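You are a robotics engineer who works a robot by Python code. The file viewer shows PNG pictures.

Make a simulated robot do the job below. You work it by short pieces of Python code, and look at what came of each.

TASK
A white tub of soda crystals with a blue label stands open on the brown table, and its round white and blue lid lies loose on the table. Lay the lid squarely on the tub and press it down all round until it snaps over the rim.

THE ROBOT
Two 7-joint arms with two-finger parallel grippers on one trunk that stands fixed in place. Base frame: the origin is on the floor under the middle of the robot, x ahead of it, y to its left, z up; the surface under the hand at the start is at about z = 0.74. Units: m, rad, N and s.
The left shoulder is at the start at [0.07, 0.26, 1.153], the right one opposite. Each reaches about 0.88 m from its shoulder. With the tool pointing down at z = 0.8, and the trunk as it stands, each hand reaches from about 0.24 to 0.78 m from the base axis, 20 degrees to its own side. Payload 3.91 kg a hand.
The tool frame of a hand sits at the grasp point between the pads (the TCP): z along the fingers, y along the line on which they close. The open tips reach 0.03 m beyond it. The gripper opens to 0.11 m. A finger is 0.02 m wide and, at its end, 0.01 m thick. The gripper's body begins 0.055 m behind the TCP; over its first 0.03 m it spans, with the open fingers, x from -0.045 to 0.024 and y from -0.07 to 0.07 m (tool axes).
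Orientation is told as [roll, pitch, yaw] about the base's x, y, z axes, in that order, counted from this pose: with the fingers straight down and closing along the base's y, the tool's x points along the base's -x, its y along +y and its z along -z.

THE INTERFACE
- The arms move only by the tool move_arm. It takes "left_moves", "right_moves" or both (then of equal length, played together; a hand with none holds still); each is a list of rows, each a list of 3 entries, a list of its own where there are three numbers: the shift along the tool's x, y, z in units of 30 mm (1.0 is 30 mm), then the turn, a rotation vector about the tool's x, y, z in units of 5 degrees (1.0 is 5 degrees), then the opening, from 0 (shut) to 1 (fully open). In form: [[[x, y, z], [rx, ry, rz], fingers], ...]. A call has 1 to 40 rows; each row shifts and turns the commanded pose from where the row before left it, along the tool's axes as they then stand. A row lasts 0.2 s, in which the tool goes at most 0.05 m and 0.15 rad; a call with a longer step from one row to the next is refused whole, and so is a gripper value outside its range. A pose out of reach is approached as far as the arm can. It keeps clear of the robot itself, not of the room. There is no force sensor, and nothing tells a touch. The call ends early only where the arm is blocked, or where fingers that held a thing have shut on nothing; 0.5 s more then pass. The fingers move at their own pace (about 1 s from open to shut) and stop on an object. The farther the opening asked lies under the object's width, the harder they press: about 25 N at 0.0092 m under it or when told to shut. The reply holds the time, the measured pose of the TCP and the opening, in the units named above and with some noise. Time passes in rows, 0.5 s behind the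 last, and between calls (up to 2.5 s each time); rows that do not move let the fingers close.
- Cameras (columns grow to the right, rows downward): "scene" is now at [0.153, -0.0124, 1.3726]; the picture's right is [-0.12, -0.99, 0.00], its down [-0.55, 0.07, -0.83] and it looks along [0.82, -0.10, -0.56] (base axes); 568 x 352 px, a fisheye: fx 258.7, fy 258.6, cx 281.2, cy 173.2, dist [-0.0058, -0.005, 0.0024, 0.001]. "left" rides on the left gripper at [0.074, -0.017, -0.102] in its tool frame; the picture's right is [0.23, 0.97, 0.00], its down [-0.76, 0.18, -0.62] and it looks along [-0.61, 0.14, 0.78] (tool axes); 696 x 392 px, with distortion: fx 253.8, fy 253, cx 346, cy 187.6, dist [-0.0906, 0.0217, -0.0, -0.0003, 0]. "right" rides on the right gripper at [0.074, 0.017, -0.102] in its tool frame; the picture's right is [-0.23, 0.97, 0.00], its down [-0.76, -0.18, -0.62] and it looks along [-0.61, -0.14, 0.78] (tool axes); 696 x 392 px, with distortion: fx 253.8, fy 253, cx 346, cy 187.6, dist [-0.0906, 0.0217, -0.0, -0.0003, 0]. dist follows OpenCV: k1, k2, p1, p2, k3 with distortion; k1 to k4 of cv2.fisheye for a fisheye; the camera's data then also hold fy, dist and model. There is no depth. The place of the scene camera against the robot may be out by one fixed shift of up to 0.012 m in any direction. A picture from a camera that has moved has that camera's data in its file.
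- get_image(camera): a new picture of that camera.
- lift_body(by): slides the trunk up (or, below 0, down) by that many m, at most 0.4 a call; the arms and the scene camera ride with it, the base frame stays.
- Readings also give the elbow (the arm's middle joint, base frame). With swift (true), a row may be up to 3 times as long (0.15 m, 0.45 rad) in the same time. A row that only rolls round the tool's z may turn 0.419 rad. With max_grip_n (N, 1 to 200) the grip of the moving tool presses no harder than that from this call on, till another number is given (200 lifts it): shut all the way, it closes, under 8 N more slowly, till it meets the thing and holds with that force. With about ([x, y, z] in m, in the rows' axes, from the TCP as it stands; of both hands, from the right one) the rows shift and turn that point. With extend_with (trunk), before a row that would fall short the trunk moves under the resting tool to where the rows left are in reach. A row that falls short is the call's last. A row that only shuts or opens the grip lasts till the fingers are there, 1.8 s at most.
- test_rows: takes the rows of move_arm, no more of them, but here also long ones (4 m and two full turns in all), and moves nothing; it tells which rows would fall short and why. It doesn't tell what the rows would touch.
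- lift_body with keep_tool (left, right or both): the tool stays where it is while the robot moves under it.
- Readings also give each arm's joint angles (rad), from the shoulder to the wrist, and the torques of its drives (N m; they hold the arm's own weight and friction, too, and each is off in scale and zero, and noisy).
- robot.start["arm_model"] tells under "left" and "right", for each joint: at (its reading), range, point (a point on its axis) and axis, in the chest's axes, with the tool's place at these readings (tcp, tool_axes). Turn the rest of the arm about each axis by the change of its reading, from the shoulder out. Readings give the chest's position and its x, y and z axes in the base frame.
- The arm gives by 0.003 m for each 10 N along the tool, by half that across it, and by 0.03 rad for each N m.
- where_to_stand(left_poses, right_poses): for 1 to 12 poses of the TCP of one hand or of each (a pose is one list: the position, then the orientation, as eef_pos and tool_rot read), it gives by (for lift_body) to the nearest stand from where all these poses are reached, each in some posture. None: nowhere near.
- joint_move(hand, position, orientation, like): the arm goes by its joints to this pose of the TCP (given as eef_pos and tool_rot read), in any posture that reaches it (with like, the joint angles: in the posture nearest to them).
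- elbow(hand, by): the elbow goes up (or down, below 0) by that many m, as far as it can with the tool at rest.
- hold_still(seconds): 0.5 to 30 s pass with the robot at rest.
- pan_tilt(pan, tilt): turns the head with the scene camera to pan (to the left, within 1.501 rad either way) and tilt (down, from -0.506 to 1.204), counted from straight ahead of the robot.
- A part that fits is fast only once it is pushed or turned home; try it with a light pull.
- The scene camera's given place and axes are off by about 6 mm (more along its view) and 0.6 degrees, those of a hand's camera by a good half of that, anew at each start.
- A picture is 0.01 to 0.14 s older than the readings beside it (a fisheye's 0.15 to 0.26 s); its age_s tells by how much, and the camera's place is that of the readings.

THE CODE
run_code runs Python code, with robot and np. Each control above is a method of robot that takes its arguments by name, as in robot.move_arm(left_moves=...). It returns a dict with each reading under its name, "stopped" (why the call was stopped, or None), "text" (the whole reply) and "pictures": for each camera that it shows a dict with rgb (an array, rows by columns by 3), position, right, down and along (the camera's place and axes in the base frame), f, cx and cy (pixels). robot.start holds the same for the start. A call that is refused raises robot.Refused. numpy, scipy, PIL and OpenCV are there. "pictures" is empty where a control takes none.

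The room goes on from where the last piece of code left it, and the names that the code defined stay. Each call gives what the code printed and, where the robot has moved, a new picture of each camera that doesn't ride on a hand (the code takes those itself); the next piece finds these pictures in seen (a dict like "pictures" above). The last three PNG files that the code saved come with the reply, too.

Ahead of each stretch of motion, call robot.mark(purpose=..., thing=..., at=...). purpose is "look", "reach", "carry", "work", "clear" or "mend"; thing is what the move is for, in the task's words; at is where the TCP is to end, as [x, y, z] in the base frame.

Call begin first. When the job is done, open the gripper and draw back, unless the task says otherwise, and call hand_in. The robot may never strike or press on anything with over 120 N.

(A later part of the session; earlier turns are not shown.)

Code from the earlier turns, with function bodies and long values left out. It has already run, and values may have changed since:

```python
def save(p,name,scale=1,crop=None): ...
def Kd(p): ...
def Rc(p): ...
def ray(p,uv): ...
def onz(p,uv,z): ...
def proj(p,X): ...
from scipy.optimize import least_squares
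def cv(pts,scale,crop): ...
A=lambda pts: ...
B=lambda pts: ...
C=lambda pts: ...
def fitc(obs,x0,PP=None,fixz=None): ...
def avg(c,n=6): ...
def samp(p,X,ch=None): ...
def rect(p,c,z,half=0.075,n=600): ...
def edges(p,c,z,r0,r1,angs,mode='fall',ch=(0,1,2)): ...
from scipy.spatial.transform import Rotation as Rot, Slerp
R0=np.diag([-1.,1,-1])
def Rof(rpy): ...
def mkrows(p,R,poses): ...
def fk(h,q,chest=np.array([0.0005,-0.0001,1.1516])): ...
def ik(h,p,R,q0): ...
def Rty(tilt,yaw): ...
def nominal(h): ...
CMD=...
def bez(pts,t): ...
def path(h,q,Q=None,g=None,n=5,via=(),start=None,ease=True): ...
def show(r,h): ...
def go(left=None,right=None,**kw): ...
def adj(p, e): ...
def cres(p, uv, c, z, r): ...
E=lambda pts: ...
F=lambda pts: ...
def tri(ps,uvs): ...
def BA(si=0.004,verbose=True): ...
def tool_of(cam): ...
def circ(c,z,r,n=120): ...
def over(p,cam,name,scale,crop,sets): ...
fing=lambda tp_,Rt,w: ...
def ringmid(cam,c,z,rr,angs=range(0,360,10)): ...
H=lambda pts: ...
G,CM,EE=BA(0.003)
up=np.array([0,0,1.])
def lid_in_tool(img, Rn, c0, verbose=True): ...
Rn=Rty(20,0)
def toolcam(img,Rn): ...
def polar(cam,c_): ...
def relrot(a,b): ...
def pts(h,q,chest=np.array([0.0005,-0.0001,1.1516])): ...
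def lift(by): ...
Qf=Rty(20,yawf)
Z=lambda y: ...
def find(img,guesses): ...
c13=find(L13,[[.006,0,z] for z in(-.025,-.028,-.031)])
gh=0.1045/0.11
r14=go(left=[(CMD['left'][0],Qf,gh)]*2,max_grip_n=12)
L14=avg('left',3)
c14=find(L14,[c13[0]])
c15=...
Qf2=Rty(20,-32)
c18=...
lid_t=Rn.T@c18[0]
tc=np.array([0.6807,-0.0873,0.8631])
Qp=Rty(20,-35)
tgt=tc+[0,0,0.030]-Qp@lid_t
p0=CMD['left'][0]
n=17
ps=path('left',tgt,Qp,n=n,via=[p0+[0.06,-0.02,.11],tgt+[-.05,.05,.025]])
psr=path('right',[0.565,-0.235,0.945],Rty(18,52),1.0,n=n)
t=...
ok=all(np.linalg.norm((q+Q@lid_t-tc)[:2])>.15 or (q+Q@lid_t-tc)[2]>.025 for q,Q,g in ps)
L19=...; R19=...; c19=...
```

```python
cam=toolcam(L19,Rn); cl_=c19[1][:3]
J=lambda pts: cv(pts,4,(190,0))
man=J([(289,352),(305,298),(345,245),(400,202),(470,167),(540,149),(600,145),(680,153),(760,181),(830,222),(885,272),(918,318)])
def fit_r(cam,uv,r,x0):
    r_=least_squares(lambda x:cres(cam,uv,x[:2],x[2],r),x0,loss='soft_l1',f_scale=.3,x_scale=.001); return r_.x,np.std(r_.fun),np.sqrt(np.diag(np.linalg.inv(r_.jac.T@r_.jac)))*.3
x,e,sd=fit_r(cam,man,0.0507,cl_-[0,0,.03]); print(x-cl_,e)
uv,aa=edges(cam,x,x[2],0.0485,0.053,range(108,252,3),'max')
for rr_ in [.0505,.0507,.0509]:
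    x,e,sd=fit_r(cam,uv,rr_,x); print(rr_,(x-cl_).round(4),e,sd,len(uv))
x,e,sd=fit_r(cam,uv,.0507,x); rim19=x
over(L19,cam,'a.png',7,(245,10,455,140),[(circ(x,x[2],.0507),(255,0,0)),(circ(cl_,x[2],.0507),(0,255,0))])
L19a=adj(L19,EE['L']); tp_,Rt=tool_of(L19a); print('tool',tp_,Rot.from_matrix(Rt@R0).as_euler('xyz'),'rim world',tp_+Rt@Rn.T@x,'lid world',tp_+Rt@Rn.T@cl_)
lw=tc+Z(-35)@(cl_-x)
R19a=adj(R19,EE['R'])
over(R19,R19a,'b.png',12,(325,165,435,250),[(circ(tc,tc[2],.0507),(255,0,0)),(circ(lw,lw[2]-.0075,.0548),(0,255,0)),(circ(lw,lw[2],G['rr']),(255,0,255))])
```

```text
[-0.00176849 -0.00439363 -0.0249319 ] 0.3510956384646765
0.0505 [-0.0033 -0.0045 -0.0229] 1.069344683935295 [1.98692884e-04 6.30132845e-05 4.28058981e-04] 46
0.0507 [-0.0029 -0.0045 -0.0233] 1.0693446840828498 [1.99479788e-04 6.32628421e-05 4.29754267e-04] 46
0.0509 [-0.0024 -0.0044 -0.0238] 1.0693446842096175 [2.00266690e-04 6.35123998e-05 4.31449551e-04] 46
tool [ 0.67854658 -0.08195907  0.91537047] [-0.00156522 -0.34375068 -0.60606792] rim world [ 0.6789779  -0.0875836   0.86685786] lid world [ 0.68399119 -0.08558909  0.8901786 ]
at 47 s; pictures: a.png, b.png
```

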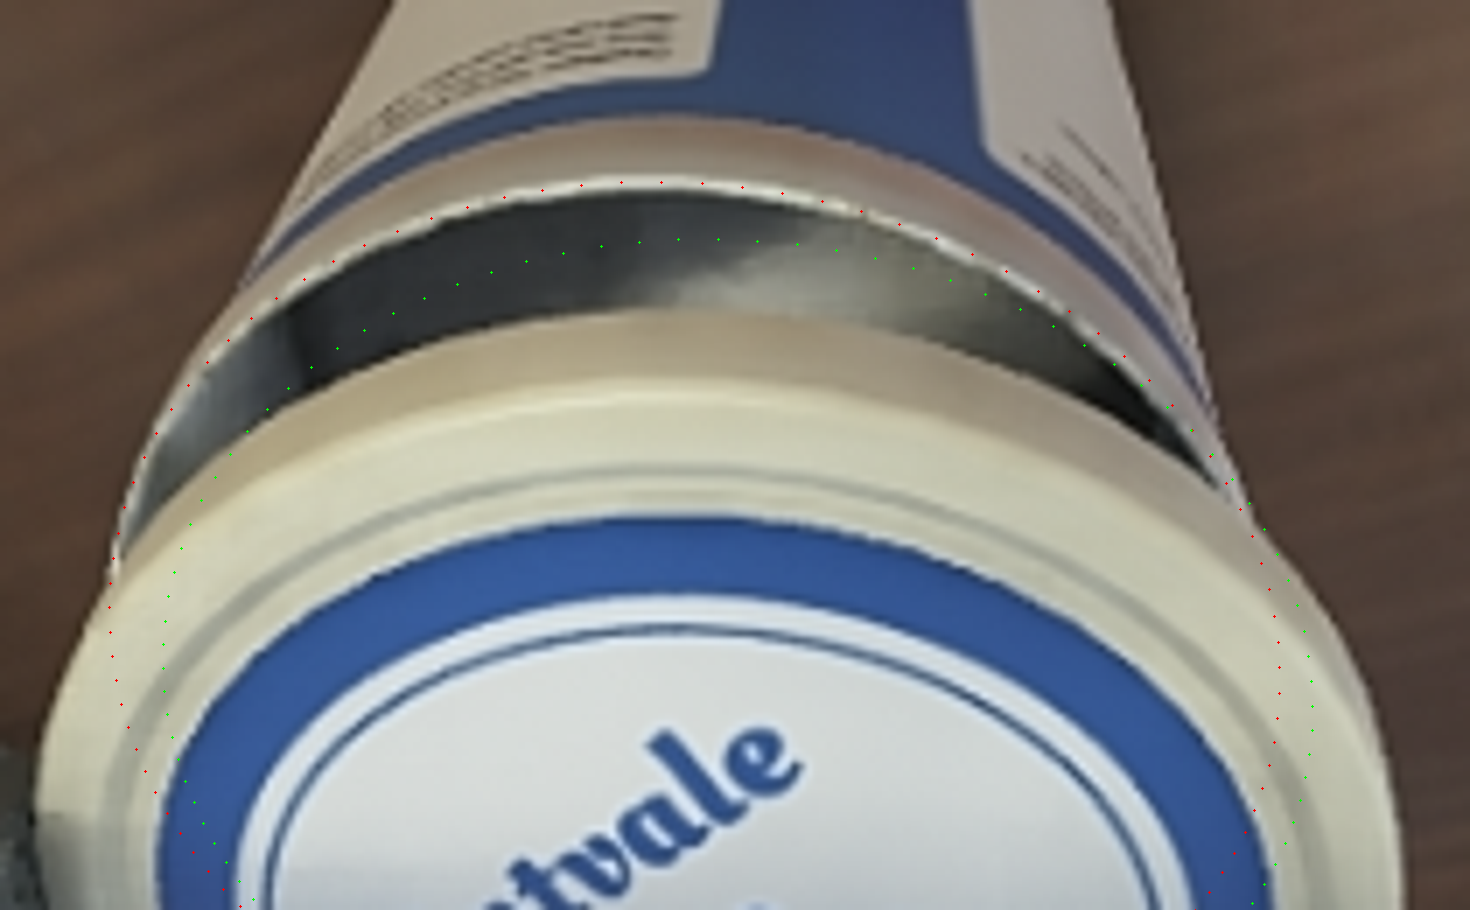

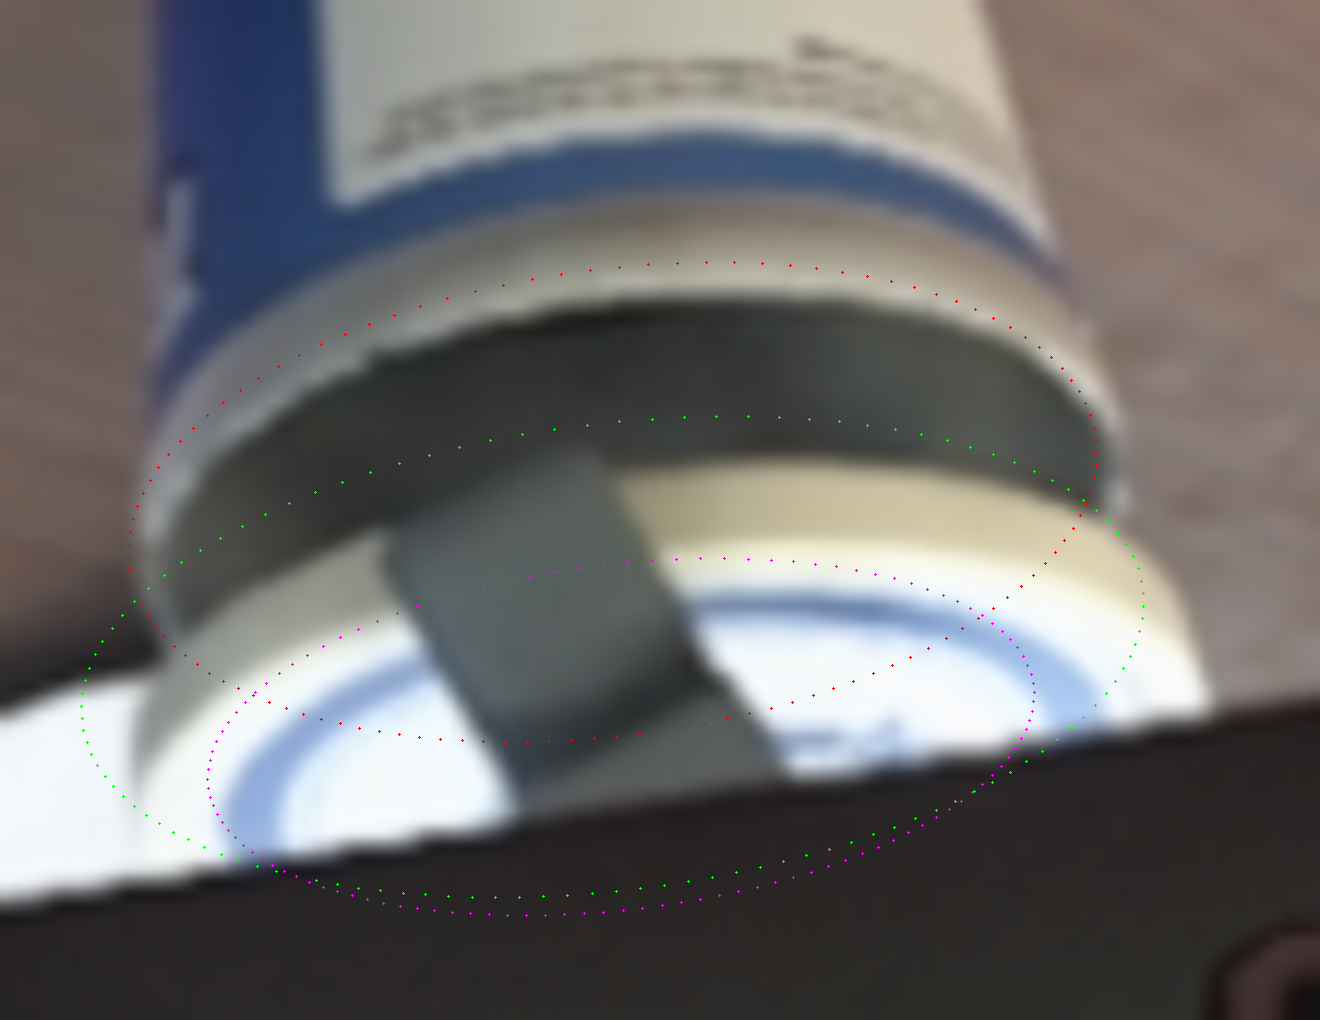

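```python
K_=lambda pts: cv(pts,12,(325,165))
def align(L,Rimg,cl_,d0,yaw=-35,e0=None,la=range(118,243,4),ra=range(165,305,5)):
    # d: rim centre minus lid centre, in the level frame of the left hand
    cam=toolcam(L,Rn); Ra=adj(Rimg,EE['R']); d=np.array(d0); e=np.zeros(6) if e0 is None else e0
    for it in range(3):
        x=cl_+d; Rb=adj(Ra,e); lw=tc-Z(yaw)@d
        uvl,_=edges(cam,x,x[2],0.047,0.0525,la,'rise')
        if it==0 and e0 is None:
            uvr=K_([(168,530),(230,450),(330,385),(450,340),(600,308),(750,297),(900,308),(1020,350),(1090,410),(1108,470)])
            uvg=K_([(252,820),(290,740),(380,675),(720,603),(800,603),(900,614),(1000,645),(1070,700)])
        else:
            uvr,_=edges(Rb,tc,tc[2],0.046,0.054,ra,'rise')
            uvg,_=edges(Rb,lw,lw[2],0.036,0.048,list(range(160,215,5))+list(range(285,310,4)),'dark',(0,))
        def f(v):
            d=v[:3];e=v[3:9];x=cl_+d;Rb=adj(Ra,e);lw=tc-Z(yaw)@d;ri=v[9]
            return np.r_[cres(cam,uvl,x,x[2],ri)/.4,cres(Rb,uvr,tc,tc[2],ri-v[10])/.4,cres(Rb,uvg,lw,lw[2],G['rr'])/.4,e/np.r_[[.003]*3,[.006]*3],(ri-.0499)/.0003,(v[10]-.0002)/.0003]
        r_=least_squares(f,np.r_[d,e,.0499,0],loss='soft_l1',x_scale=.001); d=r_.x[:3];e=r_.x[3:9]
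    print('rim-lid',d.round(4),'sd',np.sqrt(np.diag(np.linalg.inv(r_.jac.T@r_.jac)))[:3].round(4),'cost',r_.cost,len(r_.fun),r_.x[3:].round(4))
    x=cl_+d; Rb=adj(Ra,e); lw=tc-Z(yaw)@d
    over(L,cam,'a.png',7,(245,10,455,140),[(circ(x,x[2],r_.x[9]),(255,0,0))])
    over(Rimg,Rb,'b.png',12,(325,165,435,250),[(circ(tc,tc[2],r_.x[9]),(255,0,0)),(circ(lw,lw[2]-.0075,.0548),(0,255,0)),(circ(lw,lw[2],G['rr']),(255,0,255))])
    return d,e
d19,eR=align(L19,R19,c19[1][:3],[-.0005,-.0043,-.0265])
```

```text
rim-lid [-0.0012 -0.0045 -0.0259] sd [0.0002 0.0001 0.0003] cost 42.52620592789216 86 [-0.0019 -0.0022 -0.0012  0.0012 -0.0023 -0.      0.0506  0.0003]
at 47 s; pictures: a.png, b.png
```

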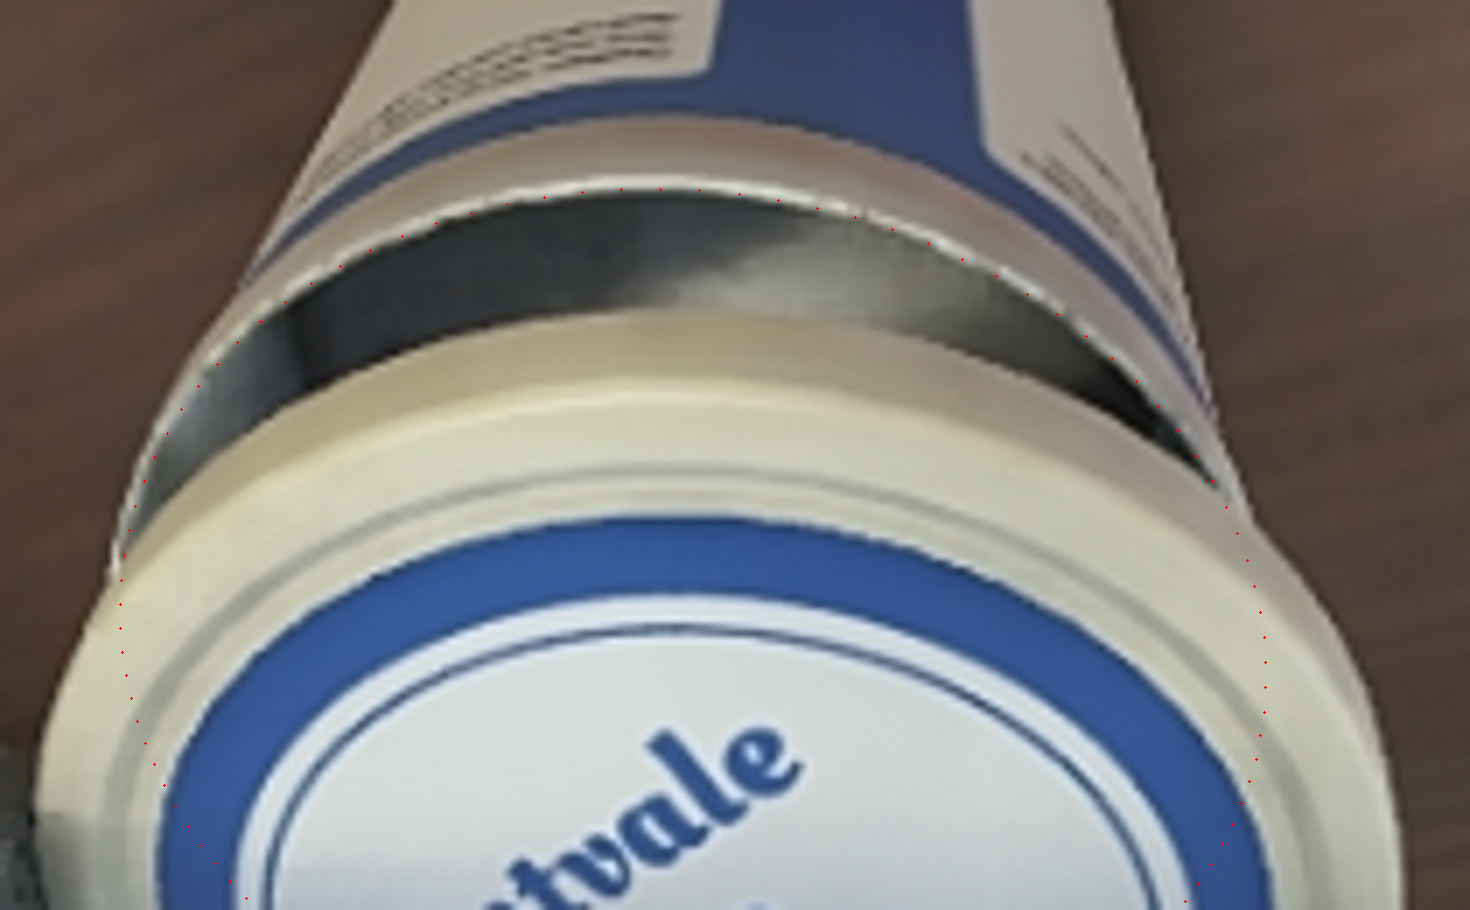

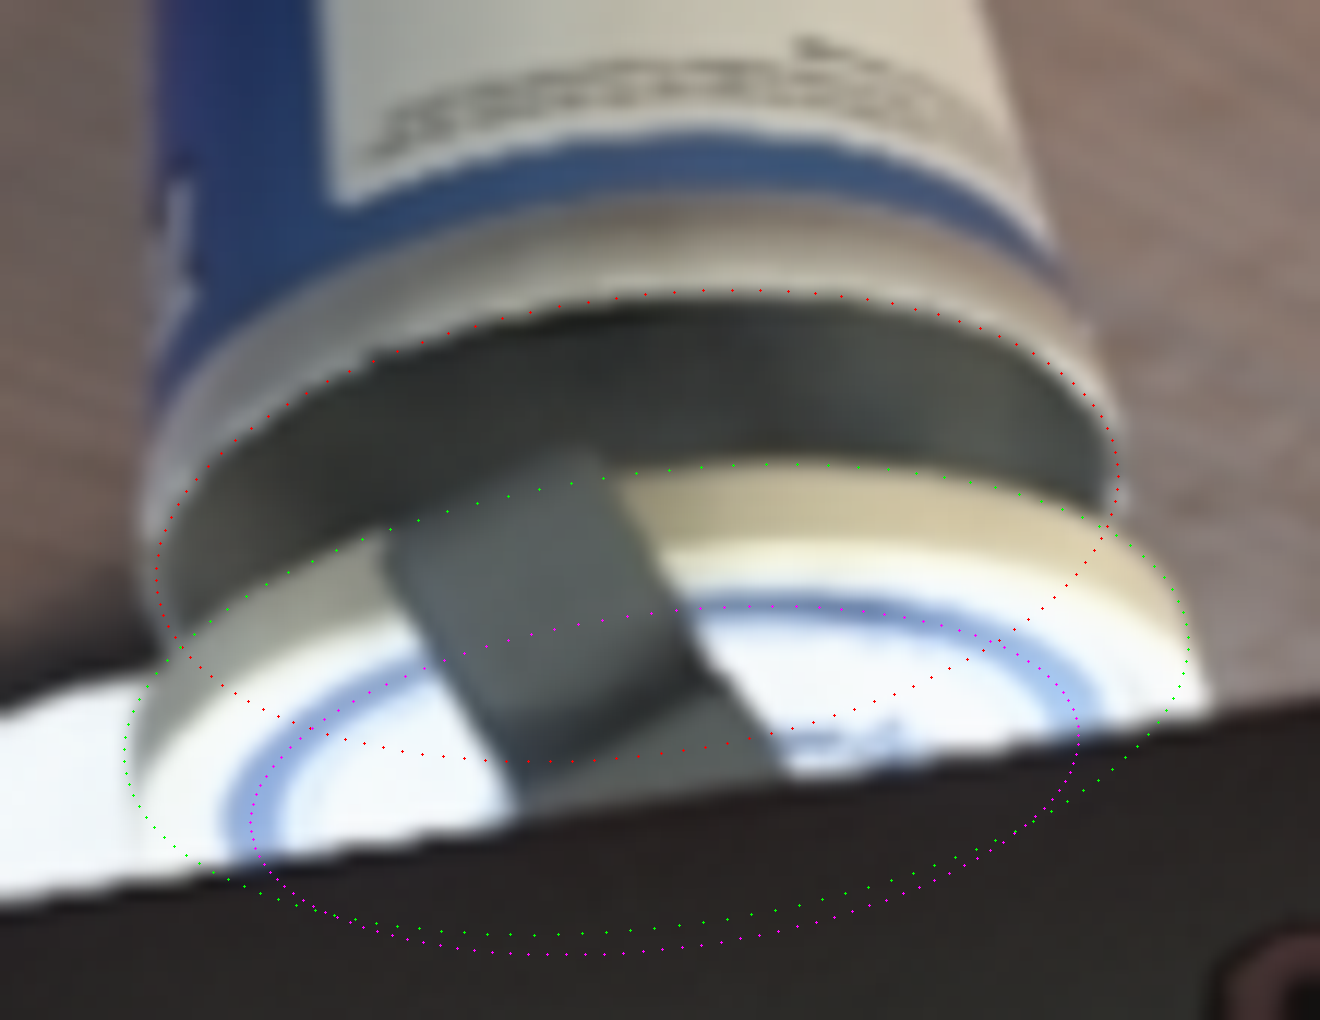

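```python
fw=Z(-35)[:,0];lt=Z(-35)[:,1]
# the label's upper edge as a reference that stays in view
cam=toolcam(L19,Rn); x19=c19[1][:3]+d19
uvb,aa=edges(cam,x19,x19[2]-.0135,0.048,0.054,range(132,225,3),'fall',(0,))
rb=least_squares(lambda v:cres(cam,uvb,x19,x19[2]-v[0],v[1]),[.0135,.051],x_scale=.001,loss='soft_l1',f_scale=.3); print('band',rb.x,np.std(rb.fun),len(uvb)); band=rb.x
Qp2=Rty(20.3,-35)
tgt=CMD['left'][0]-0.0009*fw-0.0045*lt-0.014*up
robot.mark(purpose='carry',thing='the lid',at=(tgt-.01*up).round(3).tolist())
r20=go(left=path('left',tgt,Qp2,n=4))
L20=avg('left'); c20=find(L20,[c19[0]]); R20=avg('right')
save(L20,'a.png',7,(245,10,455,140)); save(R20,'b.png',12,(325,165,435,250))
def align2(L,Rimg,cl_,d0):
    cam=toolcam(L,Rn); Rb=adj(adj(R19,EE['R']),eR); Rb['f32']=Rimg['f32']; d=np.array(d0)
    for it in range(3):
        x=cl_+d; lw=tc-Z(-35)@d
        uvl,_=edges(cam,x,x[2]-band[0],band[1]-.003,band[1]+.003,range(135,222,3),'fall',(0,))
        uvg,_=edges(Rb,lw,lw[2],0.036,0.048,list(range(150,215,5))+list(range(285,320,4)),'dark',(0,))
        def f(d):
            x=cl_+d;lw=tc-Z(-35)@d
            return np.r_[cres(cam,uvl,x,x[2]-band[0],band[1])/.4,cres(Rb,uvg,lw,lw[2],G['rr'])/.4]
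        r_=least_squares(f,d,loss='soft_l1',x_scale=.001); d=r_.x
    print('rim-lid',d.round(4),r_.cost,len(r_.fun)); x=cl_+d; lw=tc-Z(-35)@d
    over(L,cam,'a.png',7,(245,10,455,140),[(circ(x,x[2],.0507),(255,0,0)),(circ(x,x[2]-band[0],band[1]),(0,255,0))])
    over(Rimg,Rb,'b.png',12,(325,165,435,250),[(circ(tc,tc[2]-band[0],band[1]),(255,0,0)),(circ(lw,lw[2]-.0075,.0548),(0,255,0)),(circ(lw,lw[2],G['rr']),(255,0,255))])
    return d
d20=align2(L20,R20,c20[1][:3],[0,0,-.012])
```

```text
band [0.00859019 0.05146353] 2.483782335990665 31
left t 48.6 pos [0.6754, -0.0865, 0.9006] cmd [ 0.6719 -0.0867  0.9041] rot [-0.002, -0.354, -0.604] w 0.1094 stopped None
   q [1.716, -0.284, -2.073, 0.768, -0.949, 0.298, 2.18] tau [23.27, -0.58, 3.85, -2.93, 0.56, -0.24, 0.06] chest [-0.0012, 0.0006, 1.1509]
level fit [ 0.0066  0.0001 -0.0251] 9e-05 72 free fit [ 0.0067  0.0002 -0.0251 -0.001   0.003 ] 6e-05
rim-lid [-0.0016  0.0005 -0.0115] 23.558645515263763 51
at 49 s; pictures: scene, a.png, b.png
```

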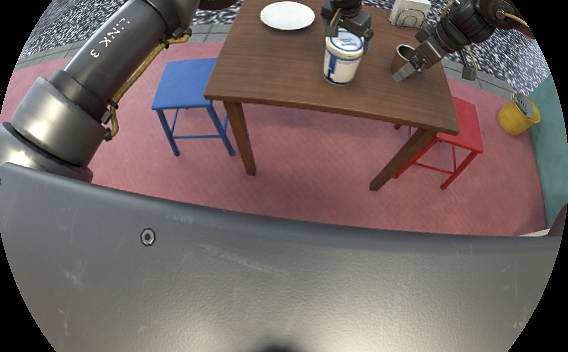

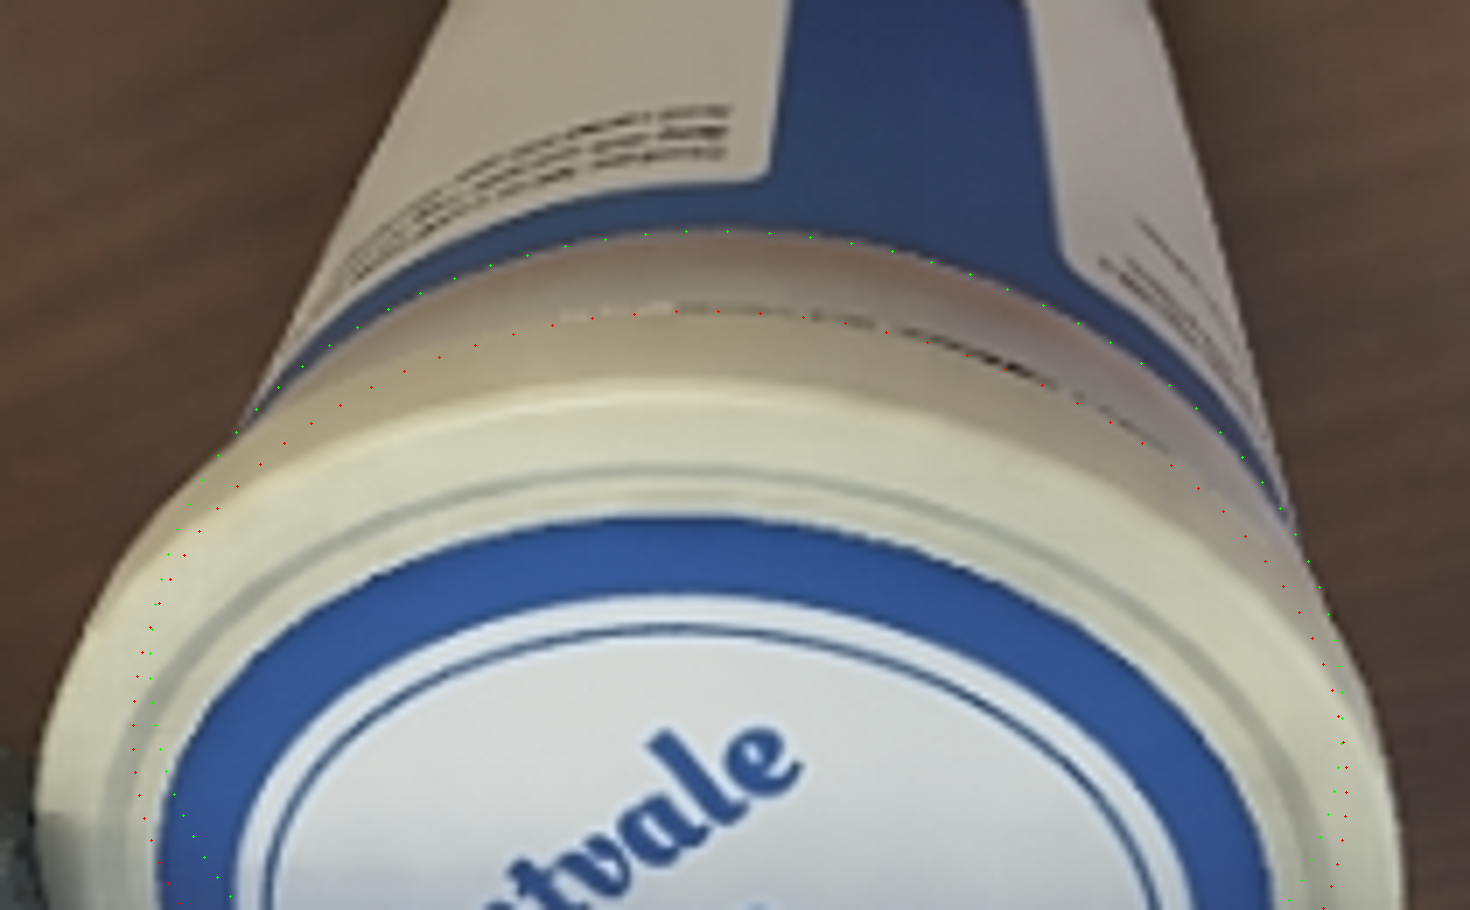

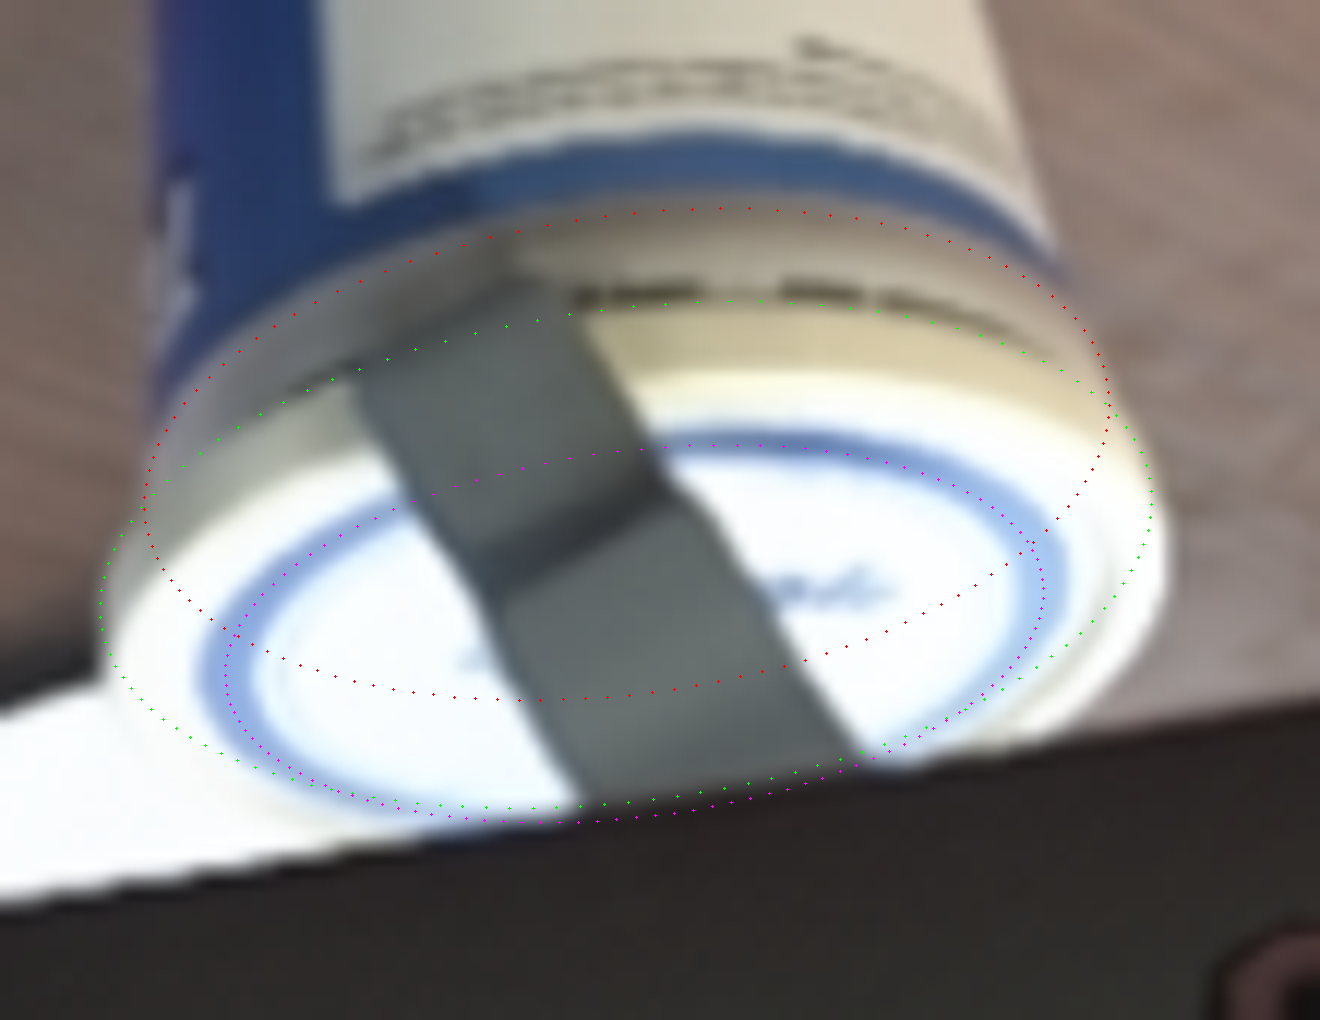

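```python
cam=toolcam(L19,Rn)
for it in range(2):
    uvb,aa=edges(cam,x19,x19[2]-band[0],band[1]-.0025,band[1]+.0025,range(135,222,3),'fall',(0,))
    rb=least_squares(lambda v:cres(cam,uvb,x19,x19[2]-v[0],v[1]),band,x_scale=.001,loss='soft_l1',f_scale=.3); print('band',rb.x,np.std(rb.fun),len(uvb)); band=rb.x
align2(L19,R19,c19[1][:3],d19)
d20=align2(L20,R20,c20[1][:3],d20)
# independent check: bearings of the silhouettes in the right camera
Rb=adj(adj(R19,EE['R']),eR)
def bearing_mid(cam,img,c_,z,r,w=.005):
    q=dict(cam);q['f32']=img['f32'];v=np.array(c_[:2])-cam['position'][:2];D=np.linalg.norm(v);v/=D;n_=np.array([-v[1],v[0]]);o=[]
    for sg in(1,-1):
        a=np.degrees(np.arctan2(*(sg*n_*np.sqrt(1-(r/D)**2)-v*r/D)[::-1])); rs=np.linspace(r-w,r+w,101)
        X=np.c_[c_[0]+rs*np.cos(np.radians(a)),c_[1]+rs*np.sin(np.radians(a)),np.full(101,z)]
        g_=np.linalg.norm(np.gradient(samp(q,X),axis=0),axis=1); o.append(rs[np.nanargmax(g_)])
    return np.round(o,4),round((o[0]-o[1])/2,4)
for dz in [.003,.006,.015,.03,.05]: print('tub',dz,bearing_mid(Rb,R19,tc,tc[2]-dz,.051))
for dz in [.006,.009,.012]: print('lid',dz,bearing_mid(Rb,R20,tc,tc[2]+dz,.055))
```

```text
band [0.00965322 0.05099409] 1.0903943371428353 29
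band [0.01030925 0.05072634] 0.7472857843156347 29
rim-lid [-0.0012 -0.0044 -0.0259] 31.059349028150248 51
rim-lid [-0.0016  0.0007 -0.0115] 17.068248032550564 51
tub 0.003 (array([0.0498, 0.0522]), np.float64(-0.0012))
tub 0.006 (array([0.0485, 0.049 ]), np.float64(-0.0002))
tub 0.015 (array([0.0513, 0.051 ]), np.float64(0.0002))
tub 0.03 (array([0.046 , 0.0477]), np.float64(-0.0008))
tub 0.05 (array([0.0482, 0.0471]), np.float64(0.0006))
lid 0.006 (array([0.0532, 0.0557]), np.float64(-0.0012))
lid 0.009 (array([0.0536, 0.0562]), np.float64(-0.0013))
lid 0.012 (array([0.0532, 0.0563]), np.float64(-0.0015))
at 49 s; pictures: a.png, b.png
```

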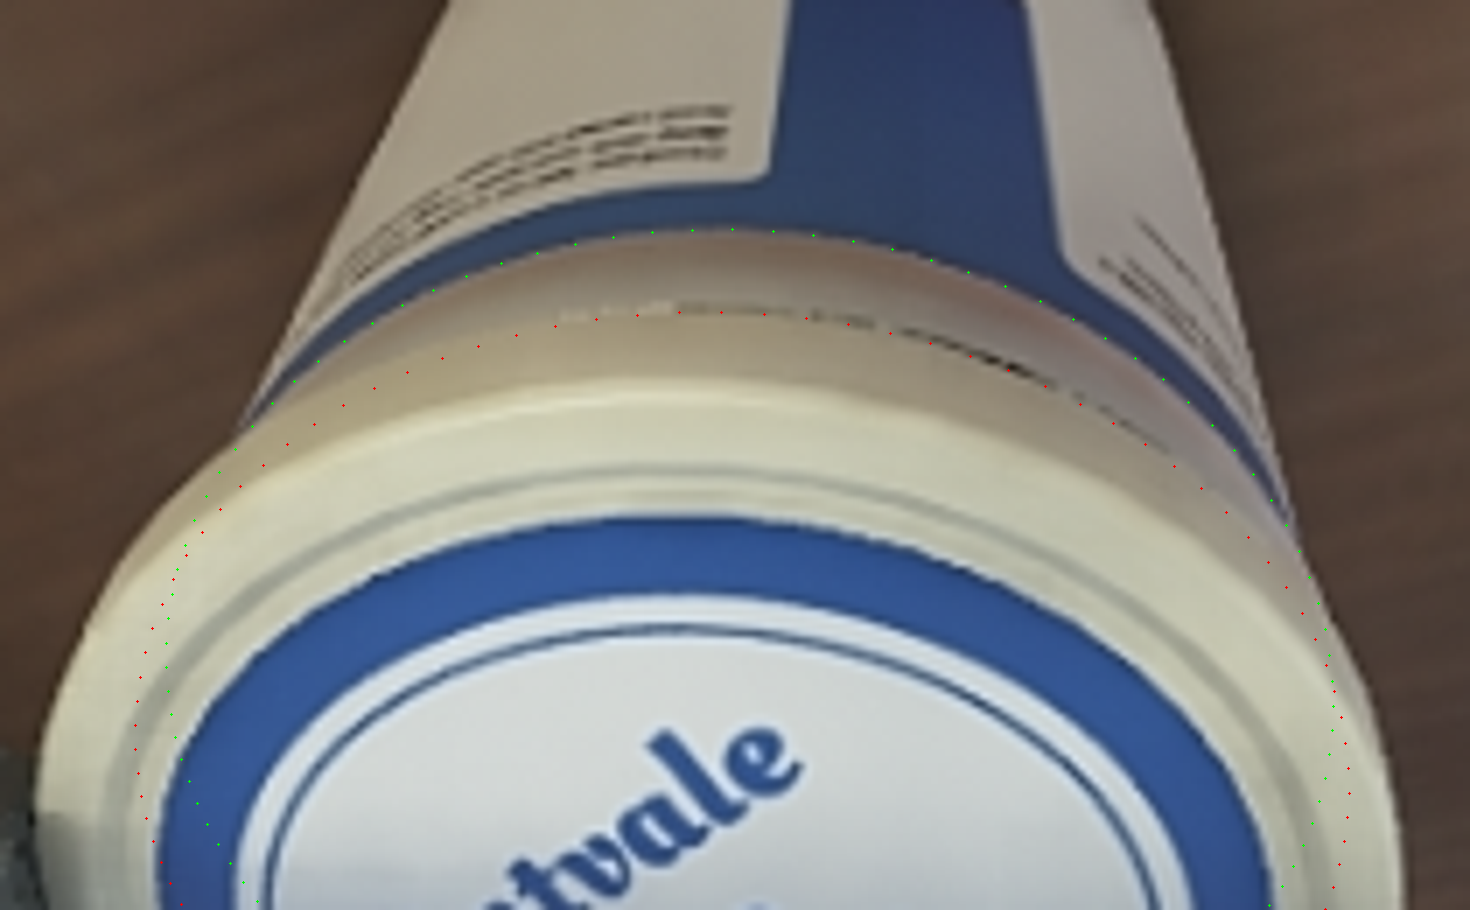

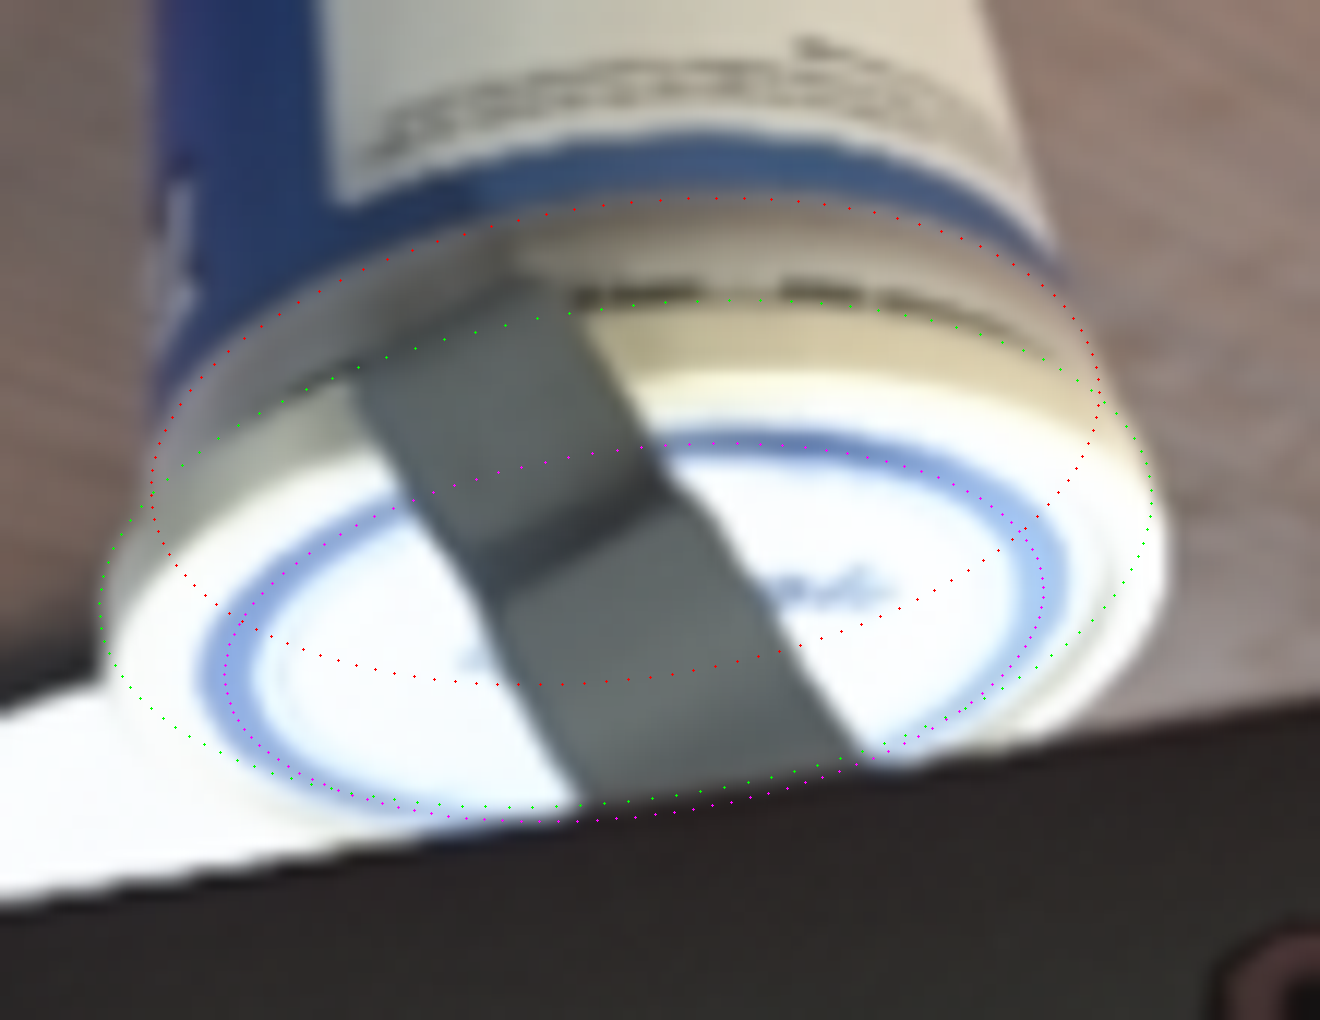

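```python
b=CMD['left'][0]-0.0015*fw+0.0005*lt
Qp3=Rty(20.15,-35)
ps=[(b-d*up,Qp3,gh) for d in [.001,.003,.006,.009,.0105,.0115]]
robot.mark(purpose='carry',thing='the lid',at=ps[-1][0].round(3).tolist())
r21=go(left=ps)
L21=avg('left',4); c21=find(L21,[c20[0]]); R21=avg('right',4)
d21=align2(L21,R21,c21[1][:3],[0,0,-.003])
S21=avg('scene',3); save(S21,'c.png',10,(290,0,390,100))
```

```text
left t 50.3 pos [0.6746, -0.0845, 0.8929] cmd [ 0.671  -0.0855  0.8926] rot [0.002, -0.35, -0.605] w 0.1094 stopped None
   q [1.7, -0.288, -2.077, 0.759, -0.948, 0.291, 2.175] tau [19.62, -0.53, 3.19, -1.68, 0.01, 0.33, 0.14] chest [-0.0014, 0.001, 1.151]
level fit [ 0.0066  0.0001 -0.0251] 9e-05 72 free fit [ 0.0067  0.0002 -0.0251 -0.0016  0.0031] 6e-05
rim-lid [-0.0006  0.0017 -0.0036] 79.24744939443508 51
at 50 s; pictures: scene, a.png, b.png, c.png
```

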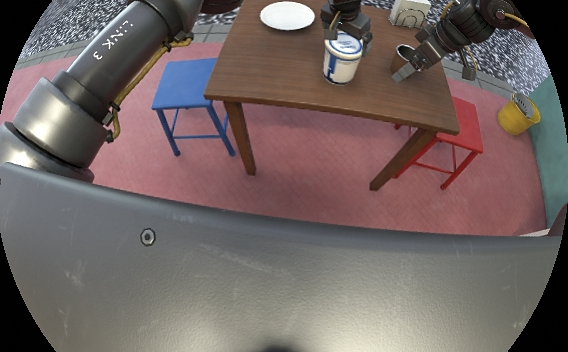

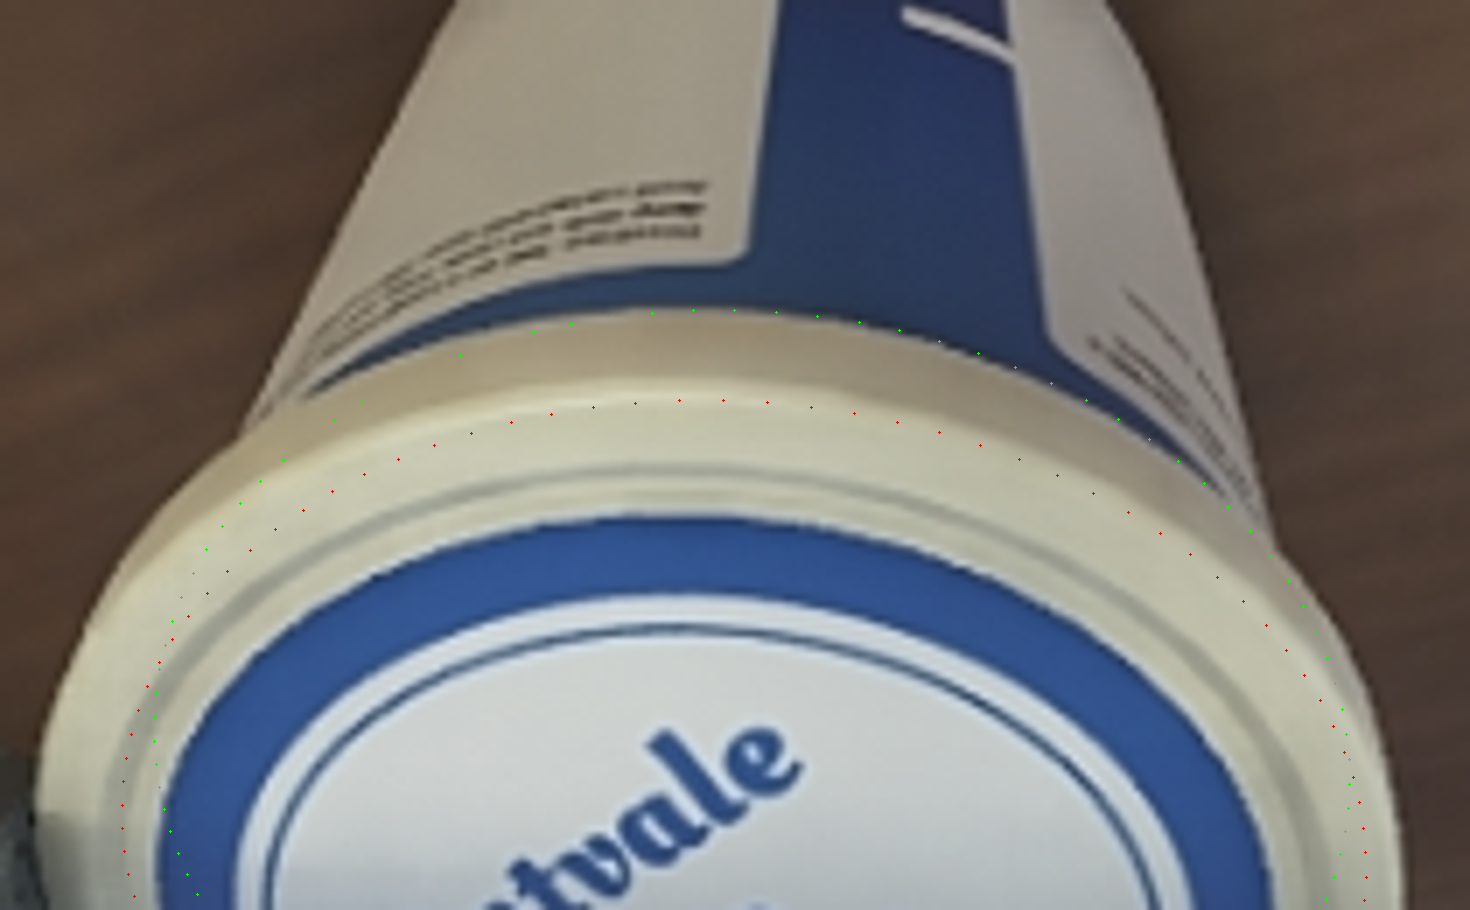

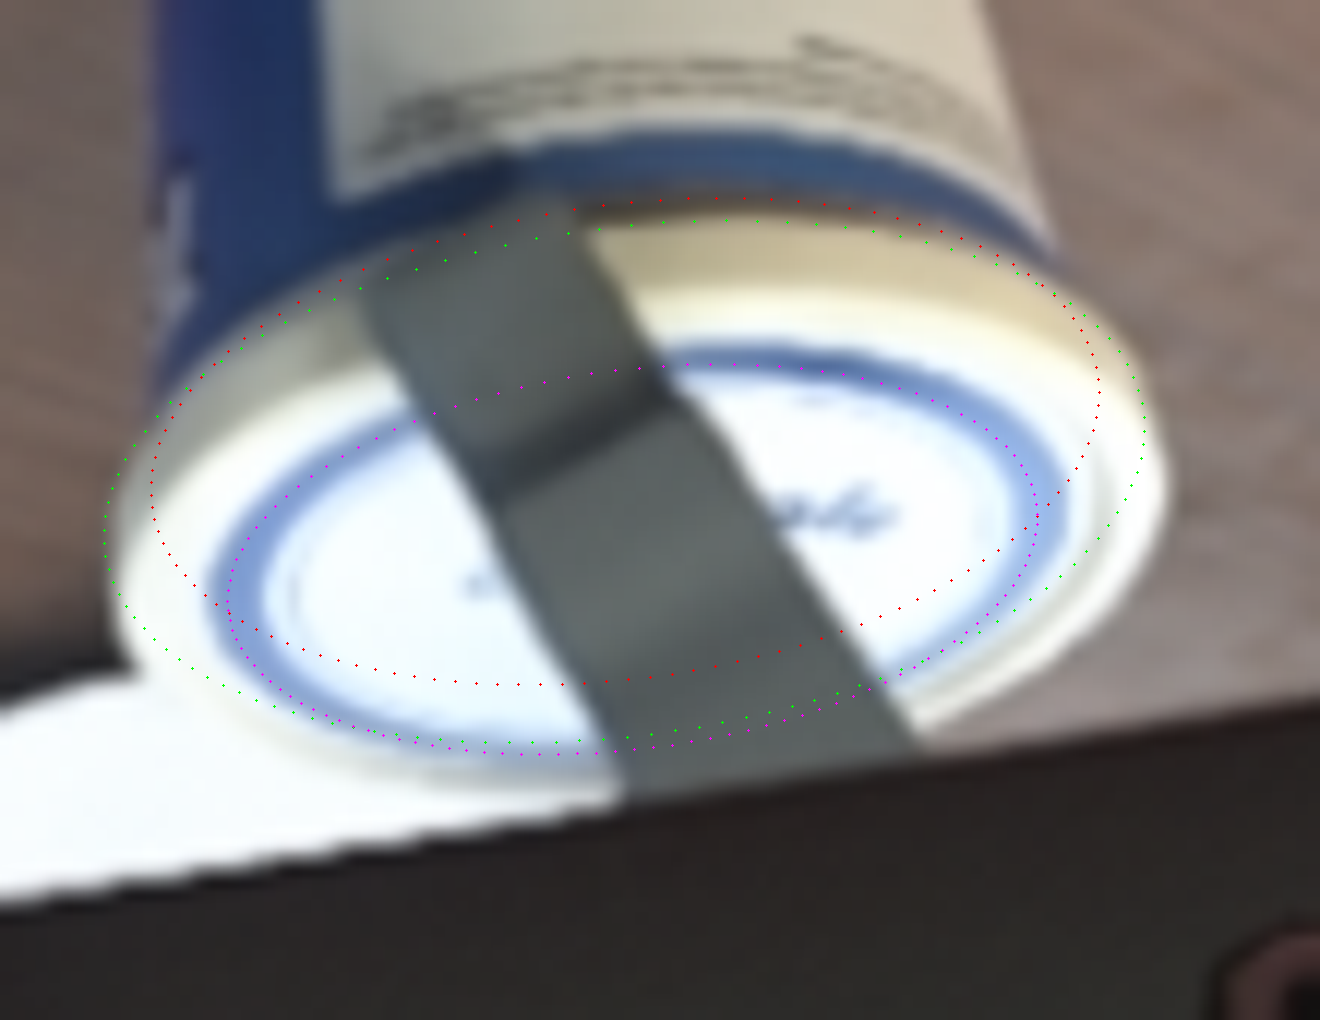

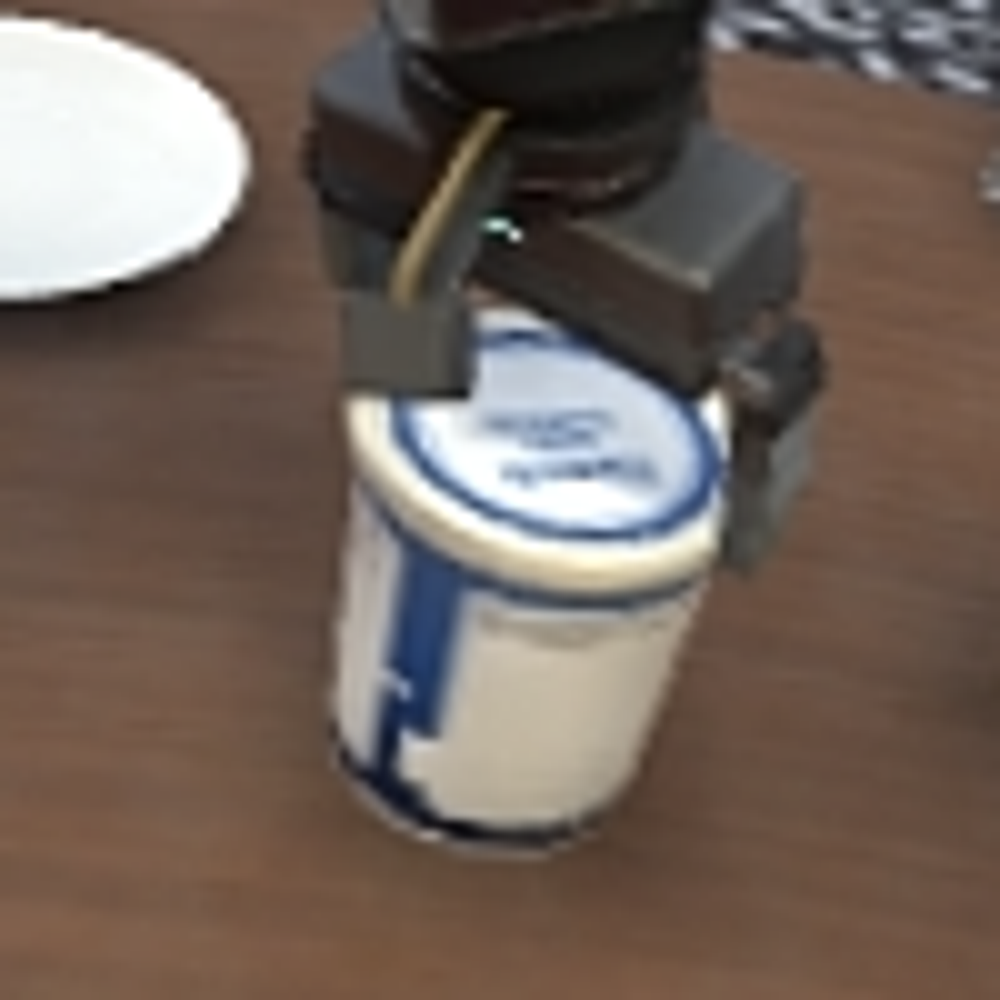

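```python
def lidR(Rimg,g):
    Rb=adj(adj(R19,EE['R']),eR); Rb['f32']=Rimg['f32']; lw=np.array(g)
    for it in range(2):
        uvg,_=edges(Rb,lw,lw[2],0.036,0.048,list(range(130,212,5))+list(range(290,400,5)),'dark',(0,))
        r_=least_squares(lambda x:cres(Rb,uvg,x,x[2],G['rr']),lw,loss='soft_l1',f_scale=.2,x_scale=.001); lw=r_.x
    print('lid-rim (fw,lt,z) by right cam',(Z(35)@(lw-tc)).round(4),np.std(r_.fun).round(2)); return lw
lidR(R20,tc+[0,0,.0115]); lidR(R21,tc+[0,0,.003])
b=CMD['left'][0]
ps=[(b+.001*up,Qp3,1.0)]+[(b+.002*up,Qp3,1.0)]*3+[(b+d*up,Qp3,1.0) for d in [.004,.006,.0075]]
robot.mark(purpose='clear',thing='the lid',at=(b+.03*up).round(3).tolist())
r22=go(left=ps)
L22=avg('left',4); c22=find(L22,[c20[0],c20[0]-[0,0,.004]]); R22=avg('right',4); lidR(R22,tc+[0,0,.004])
save(L22,'a.png',5,(215,10,485,210)); save(R22,'b.png',12,(325,165,435,250))
```

```text
lid-rim (fw,lt,z) by right cam [ 0.0013 -0.0016  0.012 ] 0.34
lid-rim (fw,lt,z) by right cam [-0.     -0.0006  0.0028] 0.17
left t 52.0 pos [0.6737, -0.0845, 0.8978] cmd [ 0.671  -0.0855  0.9001] rot [0.002, -0.35, -0.605] w 0.1097 stopped None
   q [1.71, -0.281, -2.068, 0.771, -0.956, 0.29, 2.175] tau [23.1, 0.35, 3.84, -2.89, 0.38, -0.13, 0.04] chest [-0.0012, 0.0008, 1.1509]
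level fit [ 0.0075 -0.     -0.03  ] 0.00011 72 free fit [ 0.0075  0.     -0.0299  0.0008  0.0046] 7e-05
lid-rim (fw,lt,z) by right cam [-0.0001  0.0003  0.0028] 0.29
at 52 s; pictures: scene, a.png, b.png
```

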